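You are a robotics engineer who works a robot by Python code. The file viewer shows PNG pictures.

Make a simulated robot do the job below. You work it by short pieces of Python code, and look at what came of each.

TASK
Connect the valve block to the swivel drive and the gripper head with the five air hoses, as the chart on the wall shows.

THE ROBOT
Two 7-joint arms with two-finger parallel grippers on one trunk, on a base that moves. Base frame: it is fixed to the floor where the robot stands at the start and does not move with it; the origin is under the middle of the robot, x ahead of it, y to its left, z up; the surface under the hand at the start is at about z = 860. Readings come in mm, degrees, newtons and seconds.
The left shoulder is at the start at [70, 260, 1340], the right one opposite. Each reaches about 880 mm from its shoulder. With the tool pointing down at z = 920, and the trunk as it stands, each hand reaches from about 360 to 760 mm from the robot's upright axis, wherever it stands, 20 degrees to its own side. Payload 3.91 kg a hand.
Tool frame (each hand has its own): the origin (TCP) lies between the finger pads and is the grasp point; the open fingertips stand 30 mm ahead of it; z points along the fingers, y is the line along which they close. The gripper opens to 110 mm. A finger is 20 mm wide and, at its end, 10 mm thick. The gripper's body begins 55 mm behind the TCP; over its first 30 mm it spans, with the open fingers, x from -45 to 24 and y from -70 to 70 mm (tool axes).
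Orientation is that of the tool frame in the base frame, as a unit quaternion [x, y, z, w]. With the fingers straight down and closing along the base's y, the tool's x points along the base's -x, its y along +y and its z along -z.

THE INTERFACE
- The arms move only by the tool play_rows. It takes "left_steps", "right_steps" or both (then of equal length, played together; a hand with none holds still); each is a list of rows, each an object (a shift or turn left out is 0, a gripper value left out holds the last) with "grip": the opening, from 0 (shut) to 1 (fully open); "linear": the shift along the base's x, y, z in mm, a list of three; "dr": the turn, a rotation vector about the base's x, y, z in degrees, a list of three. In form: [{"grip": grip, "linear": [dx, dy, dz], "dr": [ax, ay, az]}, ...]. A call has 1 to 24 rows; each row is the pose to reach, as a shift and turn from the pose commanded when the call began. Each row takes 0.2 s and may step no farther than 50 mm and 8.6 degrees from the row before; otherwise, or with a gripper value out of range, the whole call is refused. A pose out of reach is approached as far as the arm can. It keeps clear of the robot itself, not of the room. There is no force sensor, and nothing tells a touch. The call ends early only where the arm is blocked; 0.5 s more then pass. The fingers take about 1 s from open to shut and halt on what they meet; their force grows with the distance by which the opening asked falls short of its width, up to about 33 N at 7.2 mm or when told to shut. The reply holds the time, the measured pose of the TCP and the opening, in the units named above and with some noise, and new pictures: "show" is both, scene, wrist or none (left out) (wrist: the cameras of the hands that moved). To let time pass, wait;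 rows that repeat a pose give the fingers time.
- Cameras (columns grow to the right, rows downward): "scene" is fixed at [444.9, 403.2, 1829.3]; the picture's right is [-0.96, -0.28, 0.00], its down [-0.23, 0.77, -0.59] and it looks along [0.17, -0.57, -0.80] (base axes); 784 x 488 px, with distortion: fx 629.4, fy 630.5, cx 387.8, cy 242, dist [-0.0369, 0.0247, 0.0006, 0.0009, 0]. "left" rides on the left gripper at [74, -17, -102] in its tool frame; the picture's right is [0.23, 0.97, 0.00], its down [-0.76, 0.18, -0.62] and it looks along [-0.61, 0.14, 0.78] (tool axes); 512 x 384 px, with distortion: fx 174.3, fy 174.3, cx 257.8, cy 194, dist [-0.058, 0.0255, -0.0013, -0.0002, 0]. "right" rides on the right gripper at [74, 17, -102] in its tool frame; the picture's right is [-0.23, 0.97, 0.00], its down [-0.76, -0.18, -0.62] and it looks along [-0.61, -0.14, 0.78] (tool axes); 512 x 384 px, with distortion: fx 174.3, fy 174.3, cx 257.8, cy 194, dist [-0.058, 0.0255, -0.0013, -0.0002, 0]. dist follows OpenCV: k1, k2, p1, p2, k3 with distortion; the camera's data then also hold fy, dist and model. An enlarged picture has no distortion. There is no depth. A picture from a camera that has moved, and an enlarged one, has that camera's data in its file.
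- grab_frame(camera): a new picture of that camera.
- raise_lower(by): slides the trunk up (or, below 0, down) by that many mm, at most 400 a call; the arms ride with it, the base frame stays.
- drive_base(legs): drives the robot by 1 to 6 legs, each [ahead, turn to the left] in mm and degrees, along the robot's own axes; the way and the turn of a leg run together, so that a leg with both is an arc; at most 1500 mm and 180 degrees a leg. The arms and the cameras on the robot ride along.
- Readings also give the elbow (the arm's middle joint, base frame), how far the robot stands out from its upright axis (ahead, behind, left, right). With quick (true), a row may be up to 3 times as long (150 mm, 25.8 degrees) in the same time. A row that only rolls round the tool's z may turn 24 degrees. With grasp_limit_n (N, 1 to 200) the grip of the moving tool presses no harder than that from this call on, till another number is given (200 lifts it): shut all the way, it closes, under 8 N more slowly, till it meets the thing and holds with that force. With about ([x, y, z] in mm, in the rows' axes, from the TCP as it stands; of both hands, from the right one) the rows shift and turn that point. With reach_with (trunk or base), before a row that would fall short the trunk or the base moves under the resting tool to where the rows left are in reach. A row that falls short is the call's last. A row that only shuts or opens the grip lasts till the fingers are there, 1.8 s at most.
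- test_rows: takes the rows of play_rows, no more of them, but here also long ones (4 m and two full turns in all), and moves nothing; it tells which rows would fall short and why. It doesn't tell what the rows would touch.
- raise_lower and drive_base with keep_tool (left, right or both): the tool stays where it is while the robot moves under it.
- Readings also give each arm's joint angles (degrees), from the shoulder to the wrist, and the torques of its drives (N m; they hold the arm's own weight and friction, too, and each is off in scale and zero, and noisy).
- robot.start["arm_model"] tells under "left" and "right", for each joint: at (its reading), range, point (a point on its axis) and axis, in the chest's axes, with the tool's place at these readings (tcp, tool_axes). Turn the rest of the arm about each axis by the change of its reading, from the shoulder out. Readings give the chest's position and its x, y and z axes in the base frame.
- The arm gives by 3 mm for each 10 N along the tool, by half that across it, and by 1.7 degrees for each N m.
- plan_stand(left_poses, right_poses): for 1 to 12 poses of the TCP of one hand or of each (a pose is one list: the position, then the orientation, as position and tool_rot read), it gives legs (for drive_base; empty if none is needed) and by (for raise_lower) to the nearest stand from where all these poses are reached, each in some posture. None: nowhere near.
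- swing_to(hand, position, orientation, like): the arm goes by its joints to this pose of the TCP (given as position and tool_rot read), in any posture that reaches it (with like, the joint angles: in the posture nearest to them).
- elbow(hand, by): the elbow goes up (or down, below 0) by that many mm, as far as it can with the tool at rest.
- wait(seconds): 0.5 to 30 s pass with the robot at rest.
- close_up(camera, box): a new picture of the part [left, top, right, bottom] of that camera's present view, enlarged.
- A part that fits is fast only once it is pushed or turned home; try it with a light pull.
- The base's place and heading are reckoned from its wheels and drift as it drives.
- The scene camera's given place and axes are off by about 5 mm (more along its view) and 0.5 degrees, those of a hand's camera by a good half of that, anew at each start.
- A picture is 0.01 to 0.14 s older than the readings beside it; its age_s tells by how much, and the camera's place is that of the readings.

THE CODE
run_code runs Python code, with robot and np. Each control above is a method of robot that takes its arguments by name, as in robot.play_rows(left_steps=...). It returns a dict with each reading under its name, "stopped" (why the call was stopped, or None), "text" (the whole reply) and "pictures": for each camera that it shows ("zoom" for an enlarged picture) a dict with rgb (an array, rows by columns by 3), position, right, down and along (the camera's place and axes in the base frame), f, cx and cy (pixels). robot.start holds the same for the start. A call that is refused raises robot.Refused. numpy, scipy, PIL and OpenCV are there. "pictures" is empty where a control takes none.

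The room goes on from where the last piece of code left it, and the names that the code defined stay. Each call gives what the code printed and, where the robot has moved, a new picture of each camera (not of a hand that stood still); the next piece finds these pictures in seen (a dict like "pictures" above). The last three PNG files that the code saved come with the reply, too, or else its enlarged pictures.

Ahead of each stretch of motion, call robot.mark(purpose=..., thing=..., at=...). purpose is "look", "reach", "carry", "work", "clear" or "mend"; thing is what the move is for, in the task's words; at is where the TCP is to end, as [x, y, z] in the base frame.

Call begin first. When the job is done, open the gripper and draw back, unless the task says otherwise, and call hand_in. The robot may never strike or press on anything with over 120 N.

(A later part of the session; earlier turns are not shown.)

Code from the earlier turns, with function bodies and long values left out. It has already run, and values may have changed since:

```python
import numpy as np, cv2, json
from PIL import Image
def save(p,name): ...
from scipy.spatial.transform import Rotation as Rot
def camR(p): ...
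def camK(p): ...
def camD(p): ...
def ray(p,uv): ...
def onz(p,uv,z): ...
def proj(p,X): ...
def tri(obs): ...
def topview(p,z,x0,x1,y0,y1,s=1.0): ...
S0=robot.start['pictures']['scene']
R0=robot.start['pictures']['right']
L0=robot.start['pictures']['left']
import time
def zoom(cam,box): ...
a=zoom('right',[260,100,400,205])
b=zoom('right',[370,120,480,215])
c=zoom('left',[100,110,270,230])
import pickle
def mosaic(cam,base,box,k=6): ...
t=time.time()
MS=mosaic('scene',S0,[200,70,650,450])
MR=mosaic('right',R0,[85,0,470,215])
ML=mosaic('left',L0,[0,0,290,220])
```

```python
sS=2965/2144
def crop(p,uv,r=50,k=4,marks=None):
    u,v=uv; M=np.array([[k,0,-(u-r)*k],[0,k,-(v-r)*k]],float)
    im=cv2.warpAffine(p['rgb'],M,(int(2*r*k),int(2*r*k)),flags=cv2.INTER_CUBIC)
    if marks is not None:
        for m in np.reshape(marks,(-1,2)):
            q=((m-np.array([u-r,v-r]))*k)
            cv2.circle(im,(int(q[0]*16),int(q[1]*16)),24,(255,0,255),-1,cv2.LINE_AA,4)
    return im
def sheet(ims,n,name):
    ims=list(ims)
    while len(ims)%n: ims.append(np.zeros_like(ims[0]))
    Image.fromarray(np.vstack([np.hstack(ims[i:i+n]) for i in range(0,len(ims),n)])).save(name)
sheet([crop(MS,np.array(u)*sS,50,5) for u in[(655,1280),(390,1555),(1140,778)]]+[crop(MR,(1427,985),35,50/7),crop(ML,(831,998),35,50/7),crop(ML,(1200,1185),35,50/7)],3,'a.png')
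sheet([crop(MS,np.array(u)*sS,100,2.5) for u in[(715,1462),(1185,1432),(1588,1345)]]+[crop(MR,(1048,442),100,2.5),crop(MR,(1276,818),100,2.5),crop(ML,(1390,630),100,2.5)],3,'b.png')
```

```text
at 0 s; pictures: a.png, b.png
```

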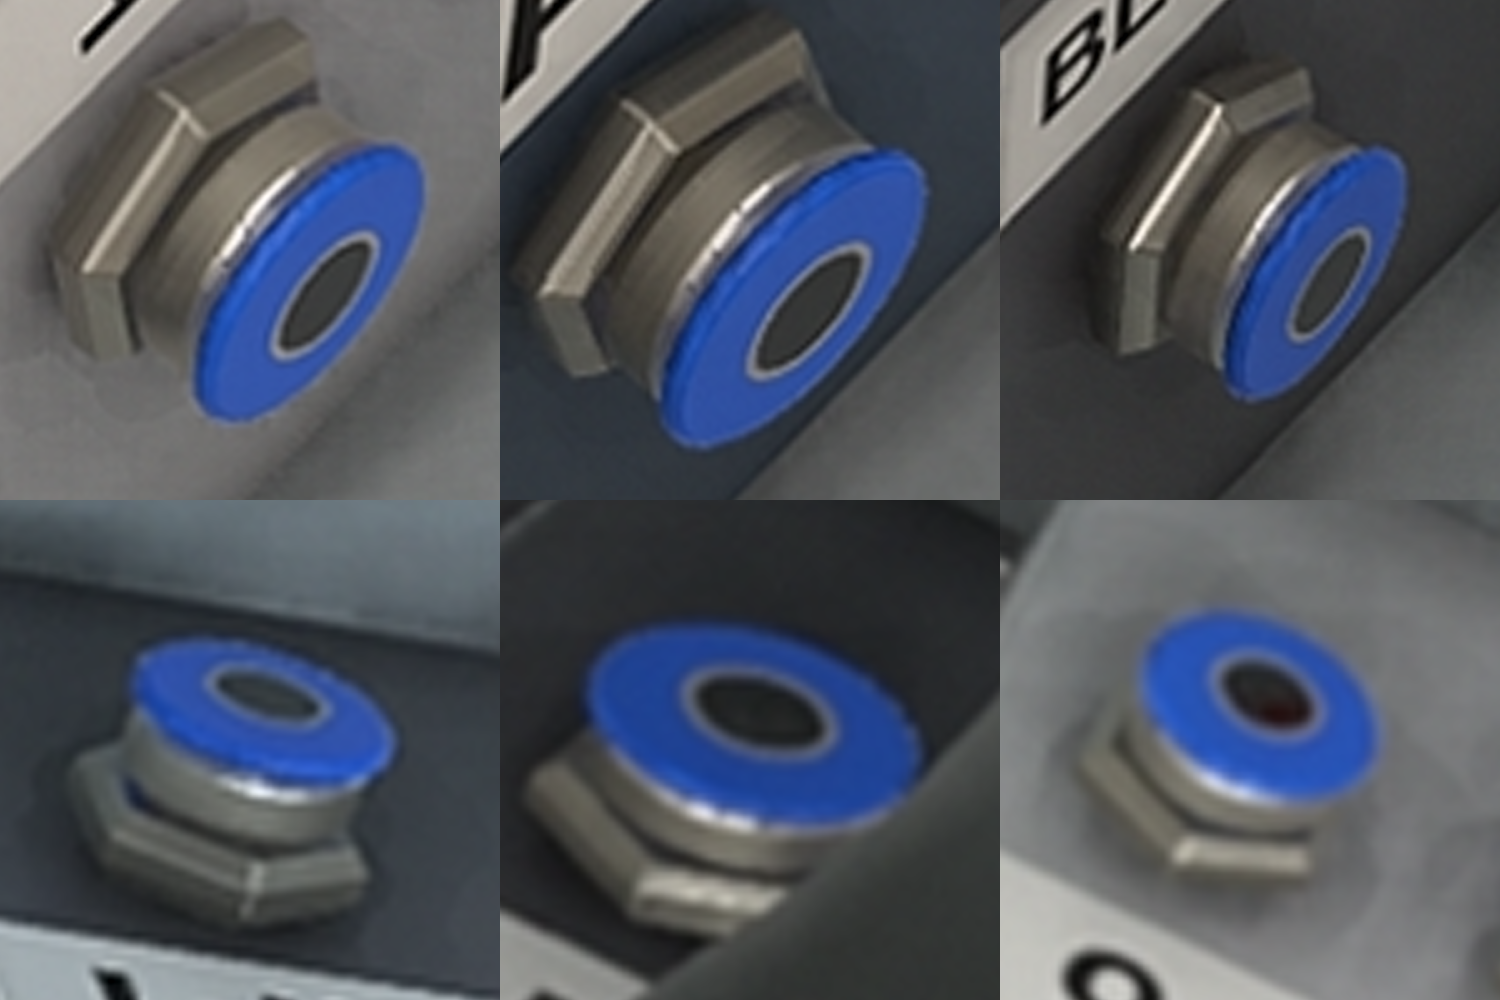

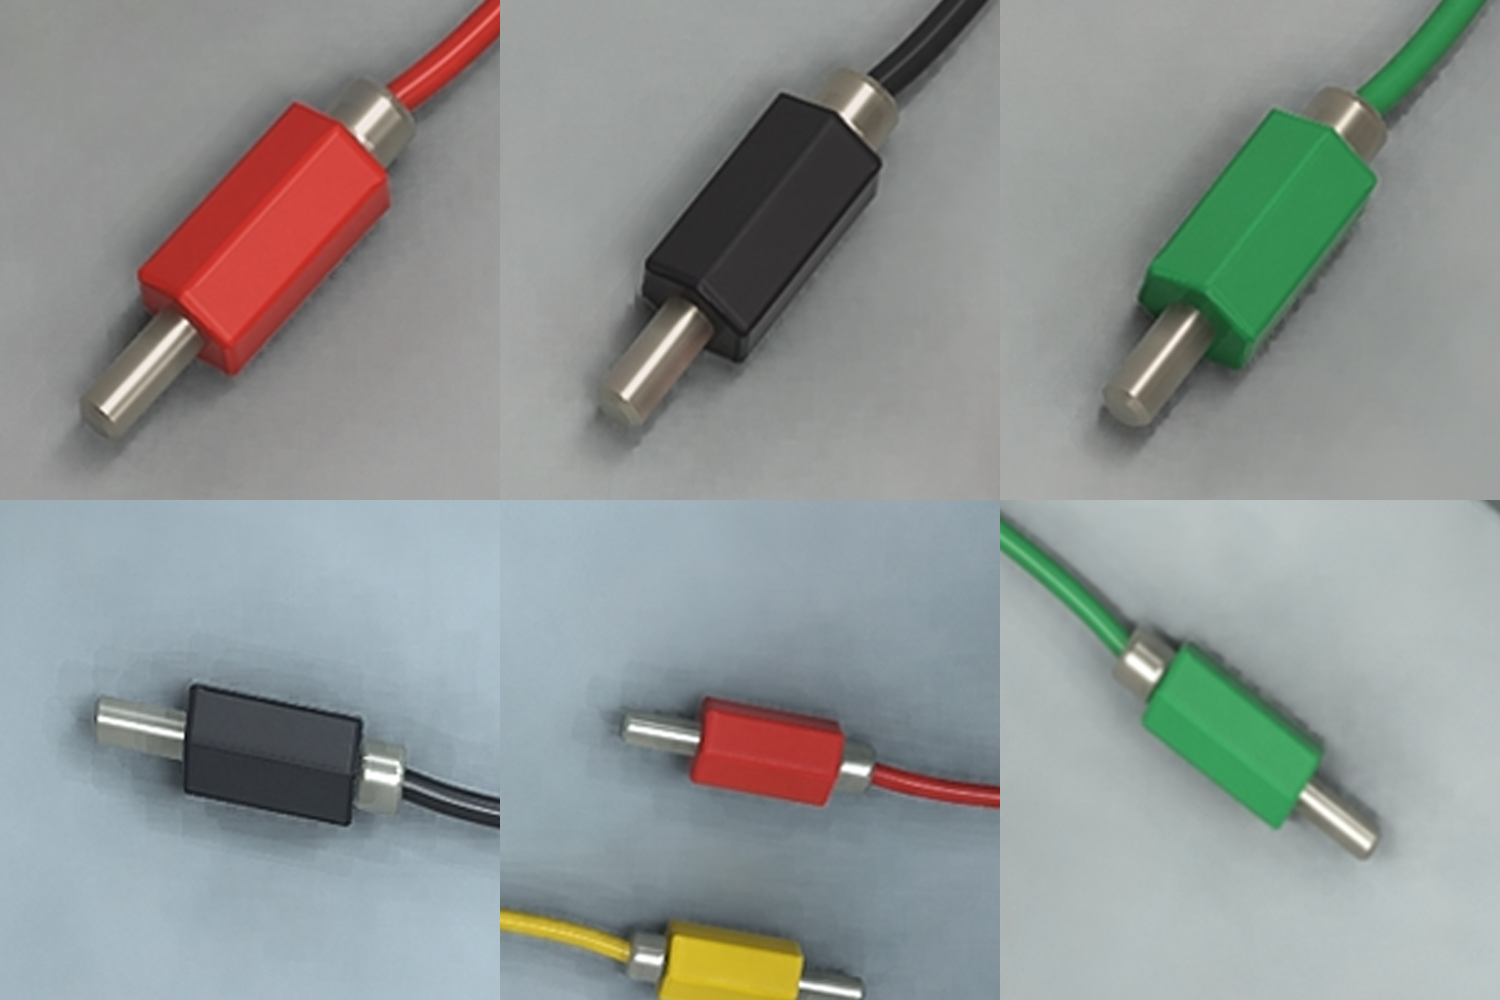

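```python
from scipy import ndimage as ndi
from scipy.optimize import least_squares
def patch(p,uv,r,k):
    u,v=uv; M=np.array([[k,0,-(u-r)*k],[0,k,-(v-r)*k]],float)
    return cv2.warpAffine(p['rgb'],M,(int(2*r*k),int(2*r*k)),flags=cv2.INTER_CUBIC).astype(np.float32),np.array([u-r,v-r])
def chroma(im,col):
    R,G,B=im[...,0],im[...,1],im[...,2];s=R+G+B+30
    return {'blue':(B-R)/s,'red':(R-G)/s,'green':(G-R)/s,'yellow':(R-B)/s}[col]
def nearest_blob(m,c,amin=30):
    lab,n=ndi.label(m);best=None
    for i in range(1,n+1):
        yy,xx=np.nonzero(lab==i)
        if len(yy)<amin: continue
        d=np.hypot(xx.mean()-c[0],yy.mean()-c[1])
        if best is None or d<best[0]: best=(d,i)
    return None if best is None else lab==best[1]
def hole(p,uv,r=40,k=3,th=0.2,full=False):
    im,o=patch(p,uv,r,k);m=chroma(im,'blue')>th
    h=ndi.binary_fill_holes(m)&~m
    b=nearest_blob(h,(r*k,r*k),60)
    if b is None: return None
    yy,xx=np.nonzero(b)
    c=o+np.array([xx.mean(),yy.mean()])/k
    if full:
        cs,_=cv2.findContours(b.astype(np.uint8),cv2.RETR_EXTERNAL,cv2.CHAIN_APPROX_NONE)
        return c,o+cs[0].reshape(-1,2)/k
    return c
def blob(p,uv,col,r=60,k=2,th=0.2,op=0):
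    im,o=patch(p,uv,r,k)
    m=(im.sum(-1)<3*th*255) if col=='black' else chroma(im,col)>th
    m=ndi.binary_fill_holes(m)
    if op: m=cv2.morphologyEx(m.astype(np.uint8),cv2.MORPH_OPEN,cv2.getStructuringElement(cv2.MORPH_ELLIPSE,(op*k+1,op*k+1)))>0
    b=nearest_blob(m,(r*k,r*k));yy,xx=np.nonzero(b)
    return o+np.array([xx.mean(),yy.mean()])/k
OB={'S':{},'R':{},'L':{}}
for n,u in dict(A=(397,1562),B=(478,1478),v1=(665,1285),v2=(725,1224),v3=(782,1164),v4=(838,1105),v5=(893,1049),v6=(945,994),VAC=(1086,847),BLOW=(1151,781),LIFT=(1212,718)).items():
    OB['S'][n]=hole(MS,np.array(u)*sS)
for n,u in dict(A=(2306,1130),B=(2239,1118),v1=(2075,1089),v2=(2018,1080),v3=(1959,1071),BLOW=(1518,995),LIFT=(1430,979)).items(): OB['R'][n]=hole(MR,u,30)
for n,u in dict(v2=(1419,1287),v3=(1369,1262),v4=(1315,1236),v5=(1260,1208),v6=(1202,1179),LIFT=(833,994)).items(): OB['L'][n]=hole(ML,u,30)
OB['S']['k4']=blob(MS,np.array((1155,543))*sS,'blue');OB['S']['k3']=blob(MS,np.array((1112,586))*sS,'blue');OB['S']['k2']=blob(MS,np.array((1067,631))*sS,'blue')
OB['R']['k4']=blob(MR,(1441,1147),'blue');OB['R']['k3']=blob(MR,(1507,1157),'blue');OB['R']['k2']=blob(MR,(1573,1166),'blue')
OB['S']['d1']=blob(MS,np.array((594,1165))*sS,'blue');OB['R']['d1']=blob(MR,(2122,1204),'blue',20)
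pl=dict(redL=('red',(720,1460),(2146,978),(1556,1238)),redR=('red',(1400,712),(1283,819),(709,773)),
 blackL=('black',(1188,1425),(2120,663),(1505,972)),blackR=('black',(1775,683),(1057,444),(368,252)),
 greenL=('green',(1591,1339),(2025,296),(1384,624)),yellowL=('yellow',(1315,673),(1269,907),(703,856)),
 blueR=('blue',(1457,285),(735,986),None),cap=('red',(1348,1525),(2241,468),(1577,855)))
for n,(c,a,b,d) in pl.items():
    th={'black':0.3,'green':0.13}.get(c,0.17)
    OB['S'][n]=blob(MS,np.array(a)*sS,c,130,1,th,22); OB['R'][n]=blob(MR,b,c,130,1,th,20)
    if d: OB['L'][n]=blob(ML,d,c,130,1,th,18)
OB['S']['scr']=np.array((1866,559))*sS;OB['R']['scr']=np.array((814,400.))
OB['S']['tab']=np.array((962,908))*sS;OB['L']['tab']=np.array((1096,1131.))
CAM={'S':MS,'R':MR,'L':ML}
for c in OB: print(c,{n:(None if v is None else v.round(1).tolist()) for n,v in OB[c].items()})
def adj(p,d):
    q=dict(p);R=Rot.from_rotvec(np.radians(d[3:6])).as_matrix()@camR(p)
    q['position']=np.array(p['position'])+d[:3];q['right'],q['down'],q['along']=R.T;return q
names=[n for n in OB['S'] if sum(OB[c].get(n) is not None for c in OB)>=2]
X0=np.array([tri([(CAM[c],OB[c][n]) for c in OB if OB[c].get(n) is not None])[0] for n in names])
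def res(x):
    r=[];X=x[18:].reshape(-1,3)
    for i,c in enumerate('SRL'):
        d=x[6*i:6*i+6];q=adj(CAM[c],d);s=(5,.5) if c=='S' else (3,.3)
        r+=list(d[:3]/s[0])+list(d[3:]/s[1])
        for j,n in enumerate(names):
            if OB[c].get(n) is not None: r+=list((proj(q,X[j])[0]-OB[c][n])/(0.5 if n in('A','B','VAC','BLOW','LIFT') or n[0]=='v' else 1.0))
    return np.array(r)
sol=least_squares(res,np.r_[np.zeros(18),X0.ravel()],loss='soft_l1')
np.set_printoptions(precision=2)
print(sol.x[:18].reshape(3,6),sol.cost)
CA={c:adj(CAM[c],sol.x[6*i:6*i+6]) for i,c in enumerate('SRL')}
for j,n in enumerate(names):
    X=sol.x[18:].reshape(-1,3)[j];print(n,X,{c:(proj(CA[c],X)[0]-OB[c][n]).round(1).tolist() for c in OB if OB[c].get(n) is not None})
```

```text
Traceback (most recent call last):
  File "code6", line 51, in <module>
    if d: OB['L'][n]=blob(ML,d,c,130,1,th,18)
                     ~~~~^^^^^^^^^^^^^^^^^^^^
  File "code6", line 34, in blob
    b=nearest_blob(m,(r*k,r*k));yy,xx=np.nonzero(b)
                                      ~~~~~~~~~~^^^
ValueError: Calling nonzero on 0d arrays is not allowed. Use np.atleast_1d(scalar).nonzero() instead.
at 0 s; pictures: none, as the robot has not moved
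```

```python
def blob(p,uv,col,r=60,k=2,th=0.2,op=0):
    im,o=patch(p,uv,r,k)
    m=(im.sum(-1)<3*th*255) if col=='black' else chroma(im,col)>th
    m=ndi.binary_fill_holes(m)
    if op:
        m2=cv2.morphologyEx(m.astype(np.uint8),cv2.MORPH_OPEN,cv2.getStructuringElement(cv2.MORPH_ELLIPSE,(op*k+1,op*k+1)))
        m=m&(cv2.dilate(m2,np.ones((5,5),np.uint8))>0)
    b=nearest_blob(m,(r*k,r*k))
    if b is None: return None
    yy,xx=np.nonzero(b)
    return o+np.array([xx.mean(),yy.mean()])/k
for n,(c,a,b,d) in pl.items():
    th={'black':0.36,'green':0.12,'red':0.15}.get(c,0.17)
    OB['S'][n]=blob(MS,np.array(a)*sS,c,130,1,th if c!='black' else .28,22); OB['R'][n]=blob(MR,b,c,130,1,th,20)
    if d: OB['L'][n]=blob(ML,d,c,130,1,th,18 if n!='blackR' else 30)
OB['S']['scr']=np.array((1866,559))*sS;OB['R']['scr']=np.array((814,400.))
OB['S']['tab']=np.array((962,908))*sS;OB['L']['tab']=np.array((1096,1131.))
CAM={'S':MS,'R':MR,'L':ML}
for c in OB: print(c,{n:(None if v is None else v.round(1).tolist()) for n,v in OB[c].items()})
def adj(p,d):
    q=dict(p);R=Rot.from_rotvec(np.radians(d[3:6])).as_matrix()@camR(p)
    q['position']=np.array(p['position'])+d[:3];q['right'],q['down'],q['along']=R.T;return q
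names=[n for n in OB['S'] if sum(OB[c].get(n) is not None for c in OB)>=2]
X0=np.array([tri([(CAM[c],OB[c][n]) for c in OB if OB[c].get(n) is not None])[0] for n in names])
def res(x):
    r=[];X=x[18:].reshape(-1,3)
    for i,c in enumerate('SRL'):
        d=x[6*i:6*i+6];q=adj(CAM[c],d);s=(5,.5) if c=='S' else (3,.3)
        r+=list(d[:3]/s[0])+list(d[3:]/s[1])
        for j,n in enumerate(names):
            if OB[c].get(n) is not None: r+=list((proj(q,X[j])[0]-OB[c][n])/(0.5 if n in('A','B','VAC','BLOW','LIFT') or n[0]=='v' else 1.0))
    return np.array(r)
sol=least_squares(res,np.r_[np.zeros(18),X0.ravel()],loss='soft_l1')
np.set_printoptions(precision=2)
print(sol.x[:18].reshape(3,6),sol.cost)
CA={c:adj(CAM[c],sol.x[6*i:6*i+6]) for i,c in enumerate('SRL')}
for j,n in enumerate(names):
    X=sol.x[18:].reshape(-1,3)[j];print(n,X,{c:(proj(CA[c],X)[0]-OB[c][n]).round(1).tolist() for c in OB if OB[c].get(n) is not None})
```

```text
S {'A': [551.0, 2162.7], 'B': [663.5, 2046.1], 'v1': [920.7, 1779.2], 'v2': [1002.8, 1694.2], 'v3': [1082.6, 1611.6], 'v4': [1159.8, 1531.0], 'v5': [1235.1, 1453.1], 'v6': [1308.2, 1377.5], 'VAC': [1504.9, 1173.4], 'BLOW': [1592.3, 1082.7], 'LIFT': [1676.8, 995.2], 'k4': [1598.0, 750.9], 'k3': [1537.0, 810.1], 'k2': [1474.5, 870.9], 'd1': [821.0, 1611.0], 'redL': [995.7, 2015.5], 'redR': [1938.4, 985.6], 'blackL': [1642.9, 1967.5], 'blackR': [2457.6, 943.0], 'greenL': [2200.7, 1850.8], 'yellowL': [1821.1, 931.0], 'blueR': [2018.5, 392.5], 'cap': [1863.8, 2108.6], 'scr': [2580.5, 773.1], 'tab': [1330.4, 1255.7]}
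R {'A': None, 'B': None, 'v1': [2076.6, 1087.2], 'v2': [2019.2, 1077.3], 'v3': [1960.9, 1067.4], 'BLOW': [1517.4, 992.3], 'LIFT': [1429.4, 977.4], 'k4': [1441.1, 1147.3], 'k3': [1507.1, 1157.1], 'k2': [1572.1, 1166.8], 'd1': [2121.9, 1203.8], 'redL': [2145.5, 978.6], 'redR': [1283.1, 819.1], 'blackL': [2124.4, 664.9], 'blackR': [1056.0, 444.0], 'greenL': [2025.6, 295.3], 'yellowL': [1268.3, 906.6], 'blueR': [735.3, 985.2], 'cap': [2241.0, 468.2], 'scr': [814.0, 400.0]}
L {'v2': [1419.8, 1285.9], 'v3': [1368.8, 1260.4], 'v4': [1315.6, 1233.8], 'v5': [1260.3, 1206.2], 'v6': [1202.4, 1177.4], 'LIFT': [832.3, 992.7], 'redL': [1557.0, 1238.8], 'redR': [706.1, 771.6], 'blackL': [1505.2, 971.0], 'blackR': [367.3, 247.7], 'greenL': [1382.3, 624.3], 'yellowL': [701.7, 854.9], 'cap': [1576.6, 858.0], 'tab': [1096.0, 1131.0]}
[[ 1.96 -2.83  0.08 -0.23 -0.79  0.22]
 [-2.78 -0.91  1.8   0.08 -0.02  0.36]
 [ 1.56  2.18 -1.84  0.02  0.15 -0.08]] 13.952466689827439
v1 [677.07 -15.52 903.76] {'S': [-0.0, -0.0], 'R': [0.0, -0.1]}
v2 [664.02 -45.93 903.82] {'S': [-0.0, 0.0], 'R': [0.1, 0.1], 'L': [-0.1, -0.1]}
v3 [650.99 -76.39 903.89] {'S': [-0.0, -0.0], 'R': [0.1, 0.0], 'L': [-0.0, -0.2]}
v4 [ 638.01 -106.85  904.07] {'S': [0.0, 0.0], 'L': [-0.1, 0.0]}
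v5 [ 624.99 -137.22  904.15] {'S': [0.0, 0.0], 'L': [-0.0, 0.0]}
v6 [ 611.99 -167.6   904.23] {'S': [-0.0, -0.1], 'L': [0.1, -0.1]}
BLOW [ 557.88 -294.54  904.14] {'S': [-0.0, -0.0], 'R': [0.0, -0.0]}
LIFT [ 540.6  -335.13  904.19] {'S': [-0.1, -0.2], 'R': [0.2, 0.1], 'L': [0.1, -0.9]}
k4 [ 574.78 -350.67  990.41] {'S': [0.1, 0.1], 'R': [-0.0, 0.1]}
k3 [ 586.55 -322.97  990.47] {'S': [0.1, 0.1], 'R': [-0.1, 0.2]}
k2 [ 598.34 -295.3   990.45] {'S': [0.1, 0.1], 'R': [-0.1, 0.2]}
d1 [703.14 -26.55 964.2 ] {'S': [0.0, 0.0], 'R': [-0.0, 0.1]}
redL [642.88  29.08 868.43] {'S': [0.1, 0.2], 'R': [-0.2, -0.4], 'L': [-0.3, 1.8]}
redR [ 463.62 -390.38  868.7 ] {'S': [-0.0, 0.1], 'R': [-0.1, -0.5], 'L': [-0.2, 0.6]}
blackL [478.87 -32.92 868.47] {'S': [0.3, 0.1], 'R': [-0.4, -0.2], 'L': [0.1, 2.4]}
blackR [ 304.37 -454.6   868.32] {'S': [-0.3, 0.4], 'R': [-0.2, -0.9], 'L': [-0.5, 0.8]}
greenL [ 339.36 -109.14  868.87] {'S': [-0.3, -0.5], 'R': [-0.3, -0.7], 'L': [0.7, 0.3]}
yellowL [ 504.69 -403.24  867.72] {'S': [-0.0, 0.2], 'R': [-0.1, -0.3], 'L': [-0.2, 0.4]}
blueR [ 485.94 -676.71  866.76] {'S': [-0.2, -0.2], 'R': [0.1, -0.4]}
cap [413.95 -11.35 866.51] {'S': [0.1, -0.2], 'R': [0.1, 1.2], 'L': [1.1, -2.8]}
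scr [ 272.34 -537.76  871.58] {'S': [1.1, 0.3], 'R': [0.0, 1.0]}
tab [ 624.42 -235.36  866.45] {'S': [0.0, 0.2], 'L': [-0.3, 0.2]}
at 0 s; pictures: none, as the robot has not moved
```

```python
P3={n:sol.x[18:].reshape(-1,3)[j] for j,n in enumerate(names)}
d=P3['v1']-P3['LIFT'];PHI=np.degrees(np.arctan2(d[1],d[0]))-90;print(PHI, np.degrees(np.arctan2(*(P3['v1']-P3['v6'])[[1,0]]))-90)
RB=Rot.from_euler('z',PHI,degrees=True).as_matrix()
toB=lambda X:np.array(X)@RB
toW=lambda X:np.array(X)@RB.T
for n in names: print(n,toB(P3[n]))
def onplane(p,uv,n,dd):
    o,d=ray(p,uv);return o+d*(dd-o@n)/(d@n)
S=CA['S'];R_=CA['R'];L_=CA['L']
for n in('A','B','VAC'): print(n,toB(onz(S,OB['S'][n],903.9 if n=='VAC' else 903.4)))
print('A,B tri',[toB(tri([(S,OB['S'][n]),(R_,u)])[0]) for n,u in(('A',(2306,1128)),('B',(2239,1116)))])
def sz(u,z=860): return toB(onz(S,np.array(u)*sS,z))
def rz(u,z=860): return toB(onz(R_,u,z))
print('bench back edge',sz((1670,14)),sz((50,1567)),sz((400,1220)),rz((194,950)),rz((1340,1125)))
print('bench right edge',sz((2140,228)),rz((5,500)))
print('bench front',sz((1492,1735)),sz((1920,1100)),rz((1800,14)),rz((2490,215)))
print('bench left',rz((2340,1160)),rz((2510,1012)))
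print('gripper head base',sz((1030,926)),sz((940,868)),rz((1360,955)))
print('valve base',sz((620,1348)),sz((948,1015)),sz((490,1245)))
print('swivel base',sz((345,1635)),sz((514,1455)))
def st(a,b,c=None):
    X,e=tri([(S,np.array(a)*sS),(R_ if c is None else c,b)]);return toB(X),e
print('swivel top knob',st((323,1370),(2315,1263)),'swivel corner',st((478,1335),(2275,1200)),st((293,1522),(2424,1221)))
print('head top corner',st((1229,584),(1385,1060)),st((1140,533),(1366,1143)))
print('lens top',st((1422,820),(1528,759)),'brass',st((947,1362),(2090,873)),st((1823,251),(398,650)))
print('chart corner',st((128,1210),(0,0))[0])
def topB(p,z,x0,x1,y0,y1,s=1.0,grid=100):
    xs=np.arange(x1,x0,-1/s); ys=np.arange(y1,y0,-1/s)
    YY,XX=np.meshgrid(ys,xs)
    P=toW(np.stack([XX,YY,np.full_like(XX,z)],-1).reshape(-1,3))
    c=(P-np.array(p['position']))@camR(p)
    uv=(proj(p,P) if 'dist' in p else c[:,:2]/c[:,2:]*p['f']+[p['cx'],p['cy']]).reshape(XX.shape+(2,)).astype(np.float32)
    im=cv2.remap(p['rgb'],uv[...,0],uv[...,1],cv2.INTER_CUBIC)
    if grid:
      for x in range(int(np.ceil(x0/grid))*grid,int(x1),grid):
        r=int(round((x1-x)*s)); cv2.line(im,(0,r),(im.shape[1],r),(255,255,0),1); cv2.putText(im,str(x),(2,r-2),0,0.45,(255,255,0))
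      for y in range(int(np.ceil(y0/grid))*grid,int(y1),grid):
        c=int(round((y1-y)*s)); cv2.line(im,(c,0),(c,im.shape[0]),(255,255,0),1); cv2.putText(im,str(y),(c+2,12),0,0.45,(255,255,0))
    return im
Image.fromarray(topB(R_,864,250,800,-750,550,1.3)).save('a.png')
Image.fromarray(topB(S,864,250,800,-750,550,1.3)).save('b.png')
```

```text
-23.121367007510287 -23.165613285419
v1 [628.78 251.6  903.76]
v2 [628.72 218.5  903.82]
v3 [628.7  185.38 903.89]
v4 [628.72 152.27 904.07]
v5 [628.67 119.22 904.15]
v6 [628.65  86.18 904.23]
BLOW [628.73 -51.81 904.14]
LIFT [628.78 -95.92 904.19]
k4 [666.32 -96.8  990.41]
k3 [666.26 -66.7  990.47]
k2 [666.24 -36.62 990.45]
d1 [657.09 251.69 964.2 ]
redL [579.82 279.19 868.43]
redR [ 579.67 -176.97  868.7 ]
blackL [453.34 157.76 868.47]
blackR [ 458.43 -298.57  868.32]
greenL [354.96  32.89 868.87]
yellowL [ 622.49 -172.67  867.72]
blueR [ 712.64 -431.53  866.76]
cap [385.16 152.11 866.51]
scr [ 461.63 -387.62  871.58]
tab [666.69  28.74 866.45]
A [628.85 389.63 903.4 ]
B [628.84 349.47 903.4 ]
VAC [628.83  -7.85 903.9 ]
A,B tri [array([629.36, 389.6 , 903.47]), array([629.44, 349.33, 902.88])]
bench back edge [ 743.85 -698.34  860.  ] [744.73 464.62 860.  ] [748.29 283.42 860.  ] [ 745.37 -703.62  860.  ] [746.06 -96.95 860.  ]
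bench right edge [ 463.71 -695.82  860.  ] [ 551.15 -705.09  860.  ]
bench front [303.53 181.33 860.  ] [ 307.66 -147.39  860.  ] [306.16 -79.8  860.  ] [306.09 182.91 860.  ]
bench left [665.41 493.34 860.  ] [565.16 495.87 860.  ]
gripper head base [641.09  14.12 860.  ] [690.17  14.91 860.  ] [ 642.56 -118.15  860.  ]
valve base [642.46 268.17 860.  ] [639.96  71.05 860.  ] [712.65 268.57 860.  ]
swivel base [642.17 413.2  860.  ] [643.36 325.3  860.  ]
swivel top knob (array([671.06, 369.4 , 969.15]), [0.42, 0.42]) swivel corner (array([642.72, 324.96, 962.68]), [0.01, 0.01]) (array([642.51, 411.53, 961.12]), [0.43, 0.43])
head top corner (array([ 645.29, -122.62,  958.21]), [0.96, 0.96]) (array([ 688.39, -118.44,  962.51]), [0.18, 0.18])
lens top (array([524.06, -96.59, 919.75]), [0.49, 0.49]) brass (array([534.57, 199.9 , 879.41]), [0.89, 0.89]) (array([ 575.73, -555.33,  878.57]), [0.98, 0.98])
chart corner [ 344.2   410.62 1979.63]
at 0 s; pictures: a.png, b.png
```

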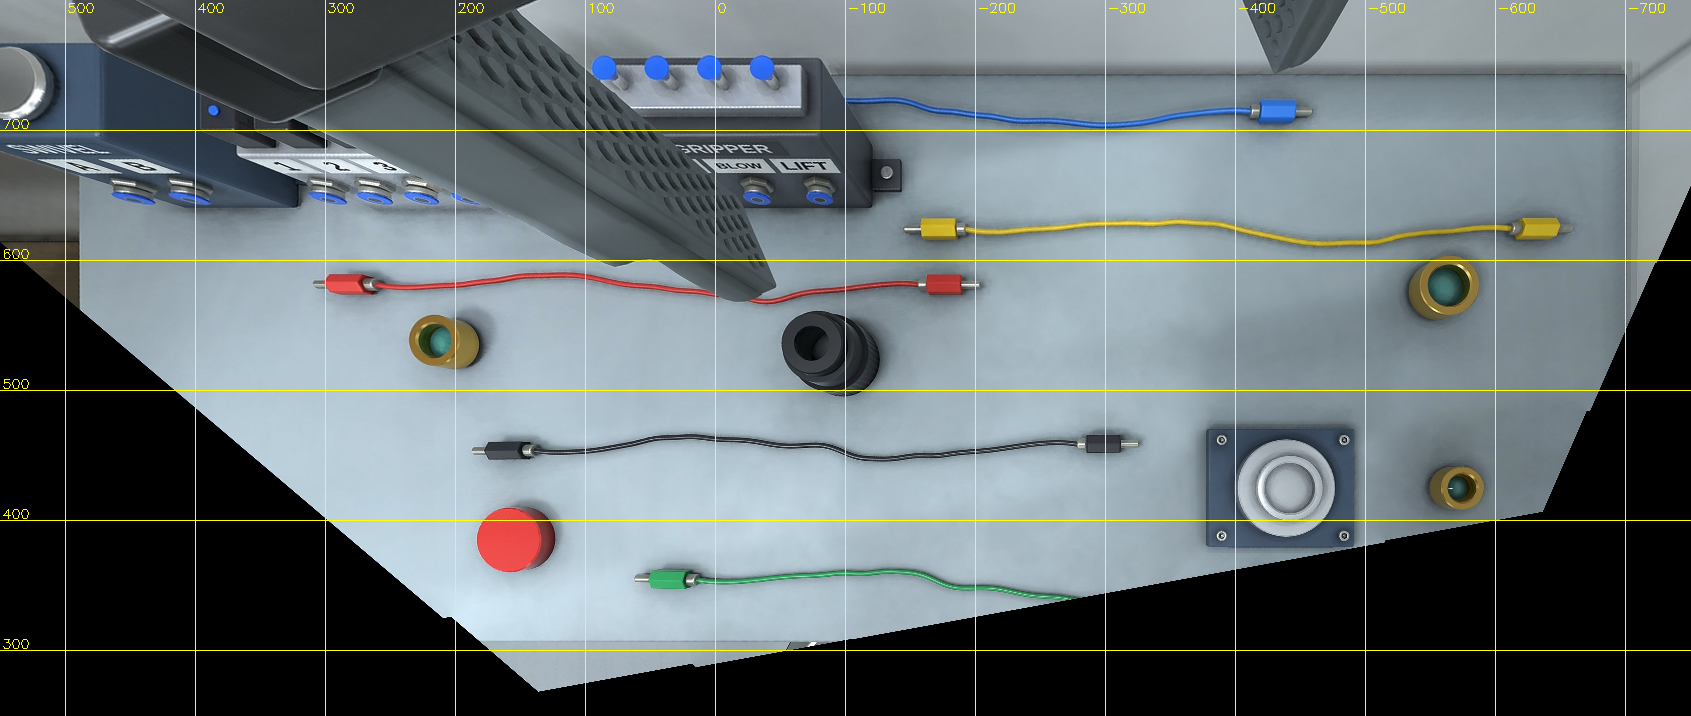

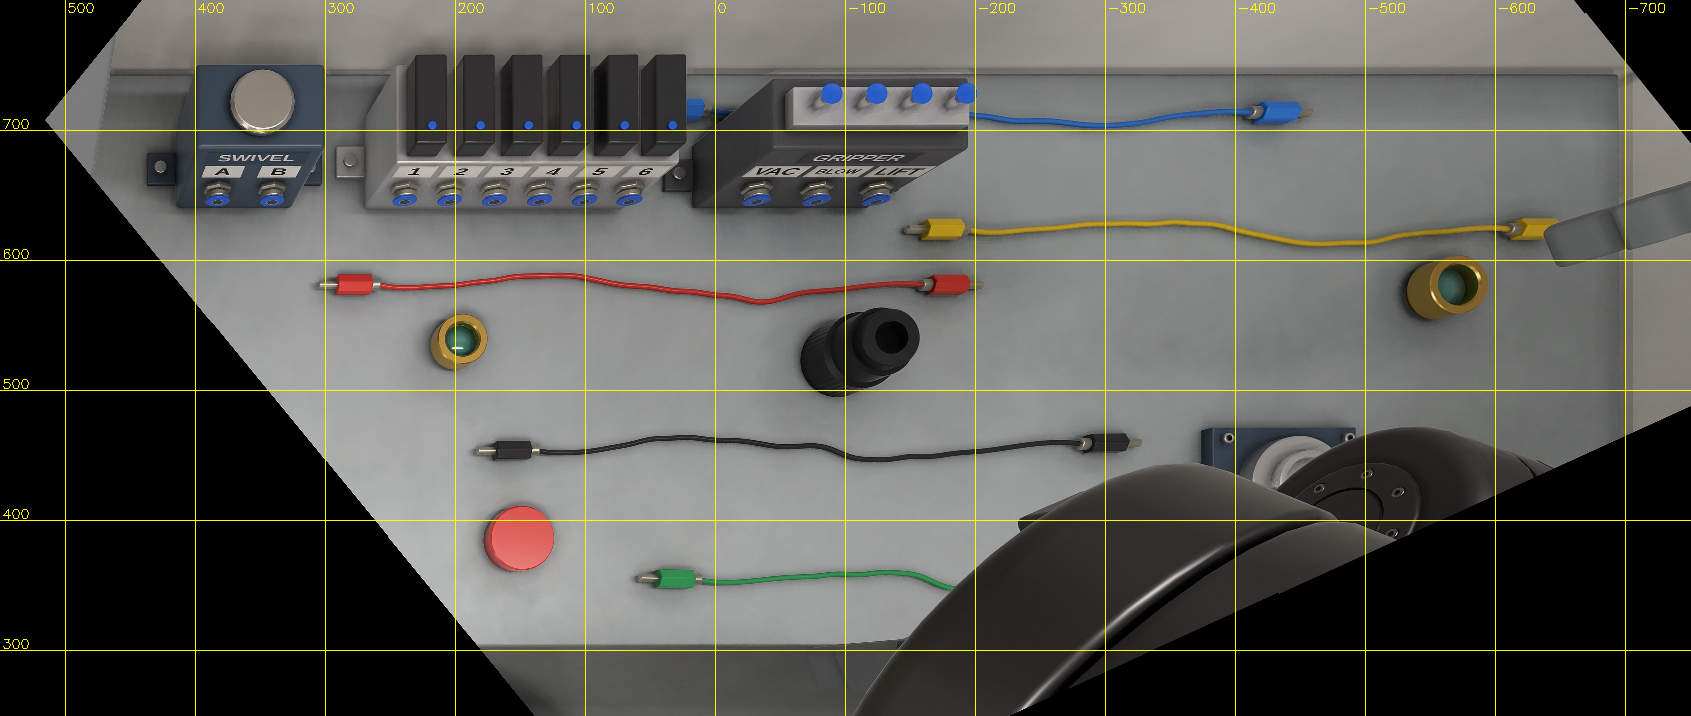

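```python
ML2=mosaic('left',L0,[256,60,512,384],k=3);MR2=mosaic('right',R0,[384,100,512,320],k=4)
save(ML2,'a.png');save(MR2,'b.png')
Image.fromarray(S0['rgb']).resize((1568,976),Image.LANCZOS).save('c.png')
for i in range(3):
    r=robot.grab_frame(camera='right');print({k:v for k,v in r.items() if k not in('pictures',)}); print(r['pictures']['right']['position'],r['pictures']['right']['along'].tolist())
```

```text
{'stopped': None, 'text': 'taken', 'taken': ''}
[ 290.6 -418.5 1354. ] [0.6077, -0.1416, -0.7815]
{'stopped': None, 'text': 'taken', 'taken': ''}
[ 290.6 -418.5 1354. ] [0.6077, -0.1416, -0.7815]
{'stopped': None, 'text': 'taken', 'taken': ''}
[ 290.6 -418.5 1354. ] [0.6077, -0.1416, -0.7815]
at 0 s; pictures: a.png, b.png, c.png
```

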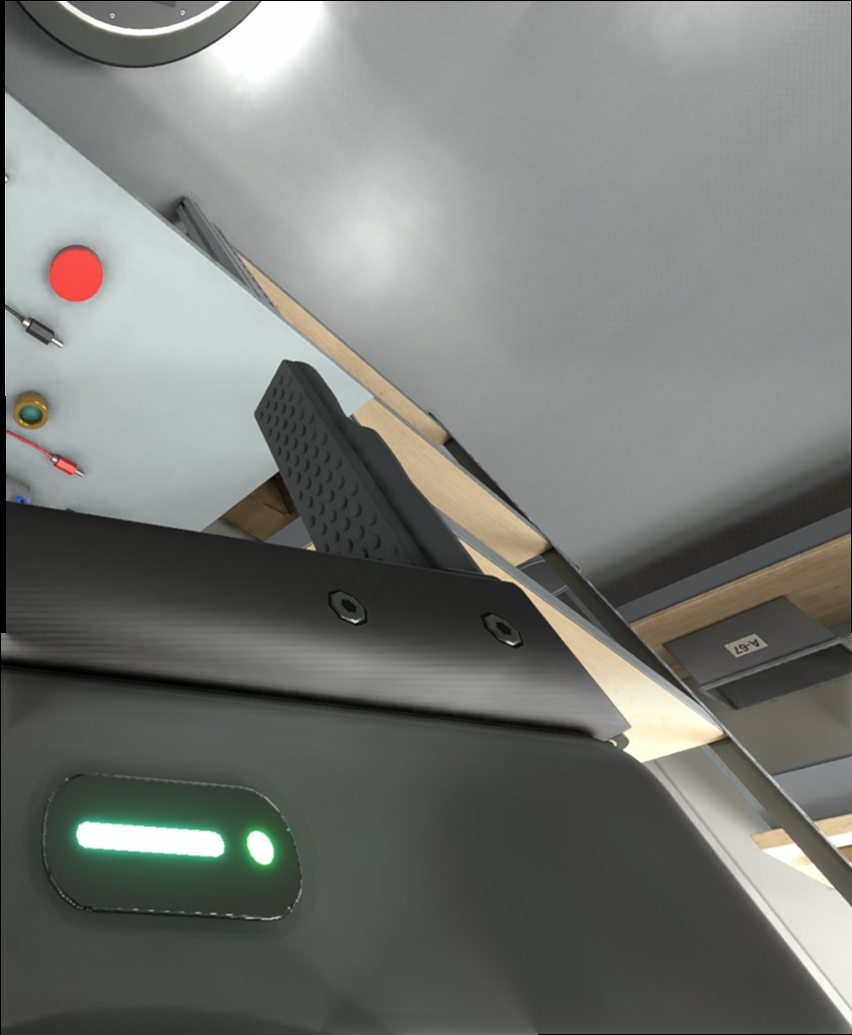

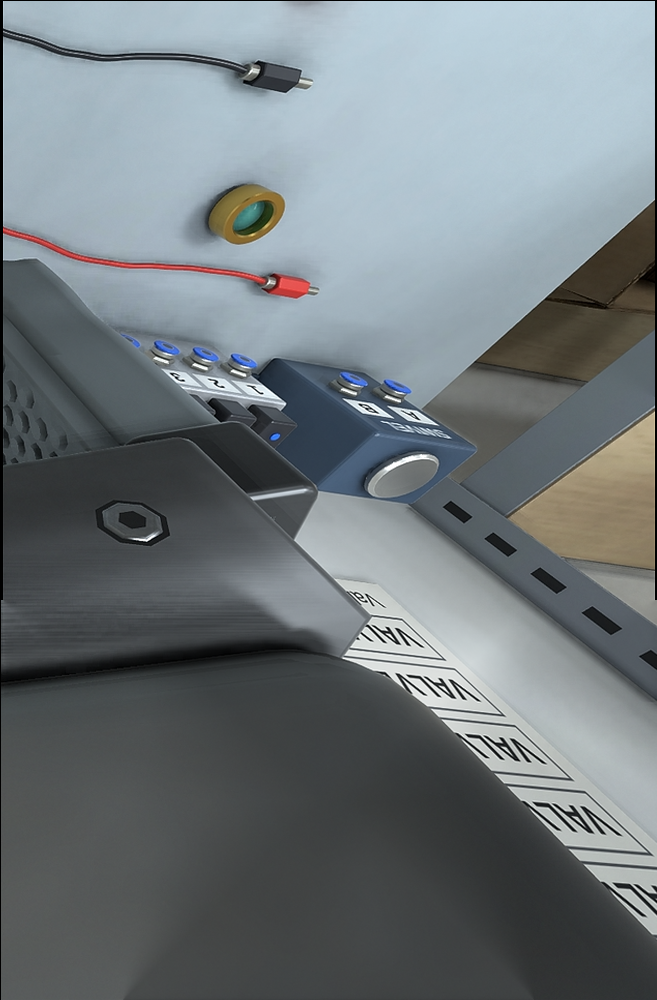

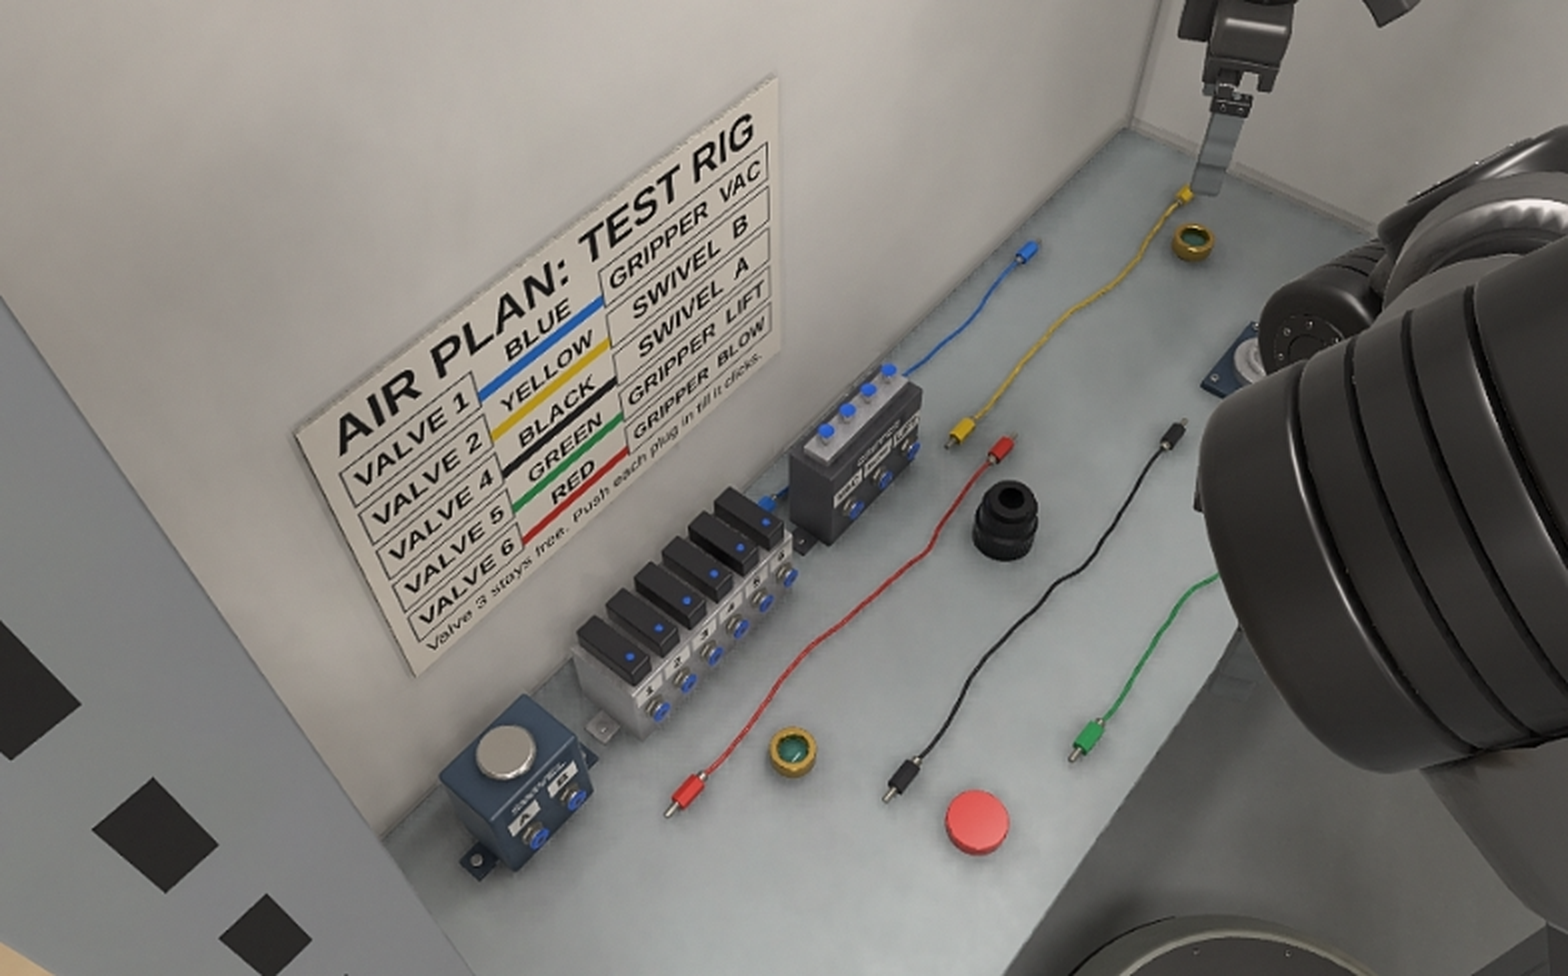

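```python
dS,dR,dL=sol.x[:18].reshape(3,6)
a=adj(ML2,dL);b=adj(MR2,dR);s0=adj(S0,dS)
print('post foot',toB(onz(a,(183,198),0)),'far post foot',toB(onz(a,(431,412),0)))
for uv in[(0,148),(100,293),(235,487)]:
    o,d=ray(s0,uv);print(toB(o),toB(d)/abs(toB(d)[0]))
for uv in[(420,508),(656,700),(440,475),(656,630)]:
    o,d=ray(b,uv);db=toB(d);ob=toB(o);print('back post', ob+db*(740-ob[0])/db[0], ob+db*(705-ob[0])/db[0])
print('base ring',[onz(L_,u,z) for u in[(1365,100),(1700,443)] for z in(100,200,300)])
print('wall corner',[ (lambda o,d:(toB(o)+toB(d)*(752-toB(o)[0])/toB(d)[0]))(*ray(s0,u)) for u in[(566,62),(580,0)]])
print('wall corner R',[ (lambda o,d:(toB(o)+toB(d)*(752-toB(o)[0])/toB(d)[0]))(*ray(R_,u)) for u in[(180,935),(5,1038)]])
AM=robot.start['arm_model']
def fk(h,q,chest=np.array([0,0,1340.]),Rc=np.eye(3)):
    m=AM[h];pts=np.array(m['point']+[m['tcp']],float);ax=np.array(m['axis'],float);T=np.array(m['tool_axes'],float).T
    ax/=np.linalg.norm(ax,axis=1)[:,None]
    for i in range(7):
        R=Rot.from_rotvec(ax[i]*np.radians(q[i]-m['at'][i])).as_matrix();c=pts[i].copy()
        pts[i+1:]=(pts[i+1:]-c)@R.T+c;ax[i+1:]=ax[i+1:]@R.T;T=R@T
    return pts@Rc.T+chest,Rc@T
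for h in('left','right'):
    p,T=fk(h,AM[h]['at']);print(np.linalg.norm(p[3]-p[1]),np.linalg.norm(p[5]-p[3]),np.linalg.norm(p[7]-p[5]));print(fk(h,[0,0,0,0,0,0,0]))
```

```text
post foot [345.22 438.19   0.  ] far post foot [ 341.87 1491.16    0.  ]
[ 253.75  543.68 1829.38] [ 1.   -0.16 -0.74]
[ 253.75  543.68 1829.38] [ 1.   -0.16 -1.2 ]
[ 253.75  543.68 1829.38] [ 1.   -0.15 -2.7 ]
back post [740.   520.54 907.26] [705.   431.16 957.8 ]
back post [ 740.    513.08 1096.02] [ 705.    424.54 1125.3 ]
back post [740.   608.57 845.63] [705.   509.26 903.12]
back post [ 740.    612.61 1026.26] [ 705.    512.85 1063.39]
base ring [array([ 112.52, -261.8 ,  100.  ]), array([ 123.07, -244.86,  200.  ]), array([ 133.63, -227.91,  300.  ]), array([270.34,  76.7 , 100.  ]), array([268.18,  66.38, 200.  ]), array([266.02,  56.06, 300.  ])]
wall corner [array([ 752.  , -741.96,  835.28]), array([ 752.  , -731.  , 1013.48])]
wall corner R [array([ 752.  , -727.53,  837.16]), array([ 752.  , -728.51,  945.06])]
379.7066499285995 284.2735830146727 190.0
(array([[  69.8 ,  188.1 , 1340.  ],
       [  69.81,  260.5 , 1339.98],
       [  69.81,  260.44, 1226.38],
       [ 100.8 ,  260.37,  961.54],
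       [  69.76,  260.37,  729.39],
       [  69.73,  260.3 ,  651.86],
       [  69.75,  260.28,  596.86],
       [  69.73,  260.31,  461.86]]), array([[-1.,  0.,  0.],
       [ 0.,  1., -0.],
       [-0., -0., -1.]]))
379.778224757555 273.5702651970787 190.0
(array([[  69.8 , -187.5 , 1340.1 ],
       [  69.8 , -259.8 , 1340.1 ],
       [  69.86, -259.82, 1226.52],
       [ 100.87, -259.91,  961.59],
       [  69.83, -259.94,  729.48],
       [  69.84, -259.93,  651.95],
       [  69.86, -259.93,  596.95],
       [  69.83, -259.93,  461.95]]), array([[-1., -0.,  0.],
       [-0.,  1., -0.],
       [-0., -0., -1.]]))
at 0 s; pictures: none, as the robot has not moved
```

```python
from scipy.spatial.transform import Slerp
ZV=np.array([0,0,1.])
def toolR(yaw,tilt=15.,roll=0.):
    """tool axes (base frame) for a plug pointing at bench yaw (deg), fingers leaning forward by tilt"""
    a=np.radians(yaw+PHI);p=np.array([np.cos(a),np.sin(a),0]);t=np.radians(tilt)
    z=-np.cos(t)*ZV+np.sin(t)*p;x=-(np.cos(t)*p+np.sin(t)*ZV)
    R=np.array([x,np.cross(z,x),z]).T
    return Rot.from_rotvec(p*np.radians(roll)).as_matrix()@R
G0=np.array([-1.5,0,25.])   # hex centre in the tool frame
def pose(Xb,yaw,tilt=15.,g=G0,roll=0.):
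    R=toolR(yaw,tilt,roll);return toW(np.array(Xb,float))-R@g,R
def meas(r,h): return np.array(r[h+'_position'],float),Rot.from_quat(r[h+'_tool_rot']).as_matrix()
CMD={h:(np.array(AM[h]['tcp'])+[0,0,1340.],Rot.from_quat([0,1,0,0]).as_matrix()) for h in('left','right')}
GRIP={'left':1.,'right':1.};LAST=robot.start
def row(P0,P,g=None):
    d={'linear':[round(float(x),3) for x in P[0]-P0[0]],'dr':[round(float(x),4) for x in Rot.from_matrix(P[1]@P0[1].T).as_rotvec(degrees=True)]}
    if g is not None: d['grip']=float(np.clip(g,0,1))
    return d
PORT={'A':389.6,'B':349.4,'v1':251.6,'v2':218.5,'v3':185.4,'v4':152.3,'v5':119.2,'v6':86.2,'VAC':-7.85,'BLOW':-51.8,'LIFT':-95.9}
def test(L=None,R=None):
    kw={}
    if L: kw['left_steps']=[row(CMD['left'],p) for p in L]
    if R: kw['right_steps']=[row(CMD['right'],p) for p in R]
    r=robot.test_rows(**kw);return r['text']
for n,l,r,a,b in[('red',(580,279),(580,-177),'v6','BLOW'),('green',(355,33),(350,-423),'v5','LIFT'),('black',(453,158),(458,-298),'A','v4')]:
    print(n,test(L=[pose((*l,950),90),pose((*l,868),90),pose((560,PORT[a]+40,1050),0),pose((618,PORT[a],904),0)]))
    print(n,test(R=[pose((*r,950),-90),pose((*r,868),-90),pose((560,PORT[b]-40,1050),0),pose((618,PORT[b],904),0)]))
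```

```text
red left hand would fall short: row 1, 2, 3, 4 (row 1: joint 2 at its end (1 is at the shoulder); short by 14.0 mm and 2.0 degrees; no clear posture reaches the last pose from here; it does with the base 100.0 mm ahead and 0.0 to the left; it does with the tool turned by [-6.0, -14.0, 0.0] degrees about the base axes; with reach_with the robot looks for a place from which the rows are in reach)
red right hand would fall short: row 1, 2, 3, 4 (row 1: joint 7 at its end (1 is at the shoulder); short by 245.0 mm and 92.0 degrees; another posture of the arm reaches the last pose; with reach_with the robot looks for a place from which the rows are in reach)
green left hand would fall short: row 1, 2, 3, 4 (row 1: joint 2, 5 at its end (1 is at the shoulder); short by 100.0 mm and 24.0 degrees; the last pose is in reach with the trunk moved by -100.0 mm; with reach_with the robot looks for a place from which the rows are in reach)
green right hand would fall short: row 1, 2, 3, 4 (row 1: joint 2, 7 at its end (1 is at the shoulder); short by 269.0 mm and 86.0 degrees; another posture of the arm reaches the last pose; with reach_with the robot looks for a place from which the rows are in reach)
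black left hand would fall short: row 3, 4 (row 3: joint 3, 7 at its end (1 is at the shoulder); short by 116.0 mm and 31.0 degrees; another posture of the arm reaches the last pose; with reach_with the robot looks for a place from which the rows are in reach)
black right hand would fall short: row 1, 2, 3, 4 (row 1: joint 7 at its end (1 is at the shoulder); short by 229.0 mm and 91.0 degrees; another posture of the arm reaches the last pose; with reach_with the robot looks for a place from which the rows are in reach)
at 0 s; pictures: scene
```

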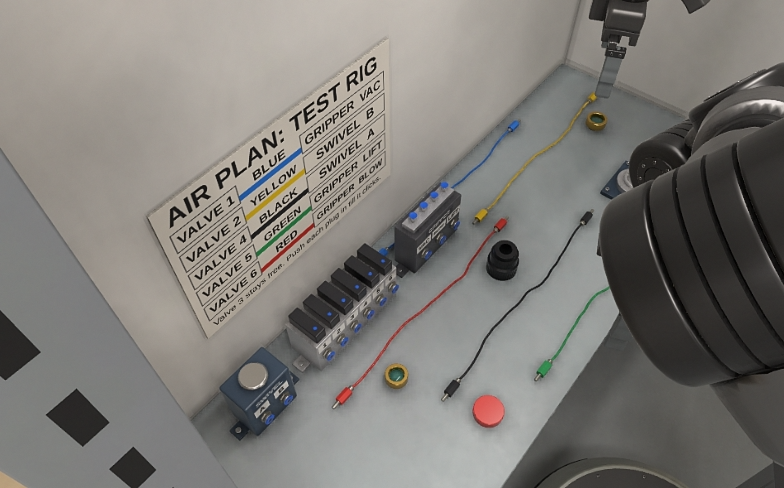

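```python
LIM=np.array(AM['left']['range'],float)
ZERO={}
for h in('left','right'):
    m=AM[h];pts=np.array(m['point']+[m['tcp']],float);ax=np.array(m['axis'],float);ax/=np.linalg.norm(ax,axis=1)[:,None];T=np.array(m['tool_axes'],float).T
    for i in range(7):
        R=Rot.from_rotvec(ax[i]*np.radians(-m['at'][i])).as_matrix();c=pts[i].copy()
        pts[i+1:]=(pts[i+1:]-c)@R.T+c;ax[i+1:]=ax[i+1:]@R.T;T=R@T
    ZERO[h]=(pts,ax,T);print(ax.round(2).tolist())
def rod(a,t):
    K=np.array([[0,-a[2],a[1]],[a[2],0,-a[0]],[-a[1],a[0],0]]);return np.eye(3)+np.sin(t)*K+(1-np.cos(t))*K@K
def FK(h,q):
    p0,a0,T0=ZERO[h];R=np.eye(3);t=np.zeros(3);P=np.zeros((8,3));A=np.zeros((7,3))
    for i in range(7):
        P[i]=R@p0[i]+t;A[i]=R@a0[i];Ri=rod(a0[i],np.radians(q[i]));t=t+R@(p0[i]-Ri@p0[i]);R=R@Ri
    P[7]=R@p0[7]+t;return P,A,R@T0
def IK(h,pos,R,q0,stand=(0,0,0,1340),it=60,center=0.0):
    Rc=Rot.from_euler('z',stand[2],degrees=True).as_matrix();c=np.array([stand[0],stand[1],stand[3]])
    pos=Rc.T@(pos-c);R=Rc.T@R;q=np.array(q0,float)
    for k in range(it):
        P,A,T=FK(h,q);e=np.r_[pos-P[7],200*Rot.from_matrix(R@T.T).as_rotvec()]
        J=np.vstack([np.cross(A,P[7]-P[:7]).T,200*A.T])
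        if np.linalg.norm(e)<0.05 and (center==0 or k>it*0.8): break
        free=np.ones(7,bool)
        for _ in range(3):
            Jf=J*free;Ji=Jf.T@np.linalg.inv(Jf@Jf.T+50*np.eye(6));dq=Ji@e
            if center and k<it*0.8:
                s=(q-LIM.mean(1))/(np.diff(LIM).ravel()/2);dq+=(np.eye(7)-Ji@Jf)@(-center*s**7*free)
            bad=((q<=LIM[:,0]+1e-6)&(dq<0))|((q>=LIM[:,1]-1e-6)&(dq>0))
            if not(bad&free).any(): break
            free&=~bad
        dq=np.degrees(dq);dq*=min(1,20/max(1e-9,abs(dq).max()));q=np.clip(q+dq,LIM[:,0],LIM[:,1])
    P,A,T=FK(h,q);e=np.linalg.norm(np.r_[pos-P[7],200*Rot.from_matrix(R@T.T).as_rotvec()])
    return q,e,toB(P@Rc.T+c)
rng=np.random.default_rng(0)
def fam(h,P,stand=(0,0,0,1340),n=40):
    out=[]
    for i in range(n):
        q,e,pts=IK(h,*P,rng.uniform(LIM[:,0],LIM[:,1]),stand)
        if e<0.3:
            q,e,pts=IK(h,*P,q,stand,center=0.3)
            if e<0.5 and not any(abs(q-o[0]).max()<15 for o in out): out.append((q,pts[3]))
    return out
def showfam(h,P,stand,lab):
    print(lab,h)
    for q,e in fam(h,P,stand): print('   ',q.round(0),'elbow',e.round(0),'margin',np.minimum(q-LIM[:,0],LIM[:,1]-q).min().round(0))
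st1=(0,0,PHI+5,1280)
showfam('left',pose((580,279,868),90),st1,'red pick');showfam('left',pose((615,86,904),0),st1,'v6');showfam('left',pose((615,390,904),0),st1,'A');showfam('left',pose((355,33,868),90),st1,'green')
showfam('right',pose((580,-177,868),-90),st1,'red pick');showfam('right',pose((615,-52,904),0),st1,'BLOW');showfam('right',pose((615,152,904),0),st1,'v4');showfam('right',pose((350,-423,868),-90),st1,'green')
```

```text
[[0.0, -1.0, 0.0], [1.0, 0.0, 0.0], [-0.0, 0.0, 1.0], [-0.0, -1.0, 0.0], [1.0, -0.0, -0.0], [0.0, -1.0, 0.0], [-0.0, 0.0, 1.0]]
[[0.0, -1.0, 0.0], [-1.0, -0.0, -0.0], [0.0, -0.0, -1.0], [0.0, -1.0, 0.0], [-1.0, -0.0, -0.0], [0.0, -1.0, 0.0], [0.0, -0.0, -1.0]]
red pick left
    [  89.    9. -123.   67.  -72.    3. -126.] elbow [ 420.  334. 1259.] margin 12.0
    [  36.    4.  -23.   79.    4. -115.   98.] elbow [291. 301. 992.] margin 0.0
v6 left
    [ 82.   3. -96.  68. -73. -18. 149.] elbow [ 422.  285. 1226.] margin 11.0
    [  39.   -9.  -37.   78.   36. -104.   -3.] elbow [ 305.  209. 1007.] margin 11.0
    [  36.  -10.  -28.   80.   10. -103.   15.] elbow [294. 204. 998.] margin 12.0
A left
    [  35.    1.   15.   84.  -12. -105.   -7.] elbow [288. 301. 989.] margin 10.0
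    [  85.  -20.  100.   75.   70.  -15. -150.] elbow [ 418.  197. 1241.] margin 3.0
    [  36.    6.   -2.   83.   31. -106.  -35.] elbow [286. 328. 992.] margin 9.0
    [ 83.  38. -97.  77. -65. -11. 122.] elbow [ 340.  503. 1237.] margin 19.0
    [  35.    4.    7.   85.   10. -105.  -22.] elbow [284. 314. 987.] margin 10.0
green left
    [  91.  -19. -120.  100.  -73.    1.  -67.] elbow [ 408.  150. 1270.] margin 4.0
red pick right
    [  91.   12. -123.   77.  -72.    3. -109.] elbow [ 471. -272. 1268.] margin 12.0
BLOW right
    [ 83.  12. -98.  80. -75. -19. 162.] elbow [ 469. -270. 1232.] margin 9.0
    [  32.   -6.  -20.   90.   -1. -108.   27.] elbow [ 311. -186.  977.] margin 7.0
    [  35.   -2.  -32.   89.   25. -109.   12.] elbow [ 325. -205.  984.] margin 6.0
v4 right
    [ 47. -22. -31.  54. -13. -94.  56.] elbow [ 347.  -71. 1066.] margin 1.0
    [ 59. -22. -31.  38. -59. -83. 100.] elbow [ 386.  -72. 1123.] margin 1.0
green right
    [  89.   61. -125.  131.  -77.  -28. -104.] elbow [ 325. -552. 1258.] margin 7.0
    [  85.  -15.  119.  131.   53.  -27. -101.] elbow [ 454. -148. 1231.] margin 8.0
at 0 s; pictures: none, as the robot has not moved
```

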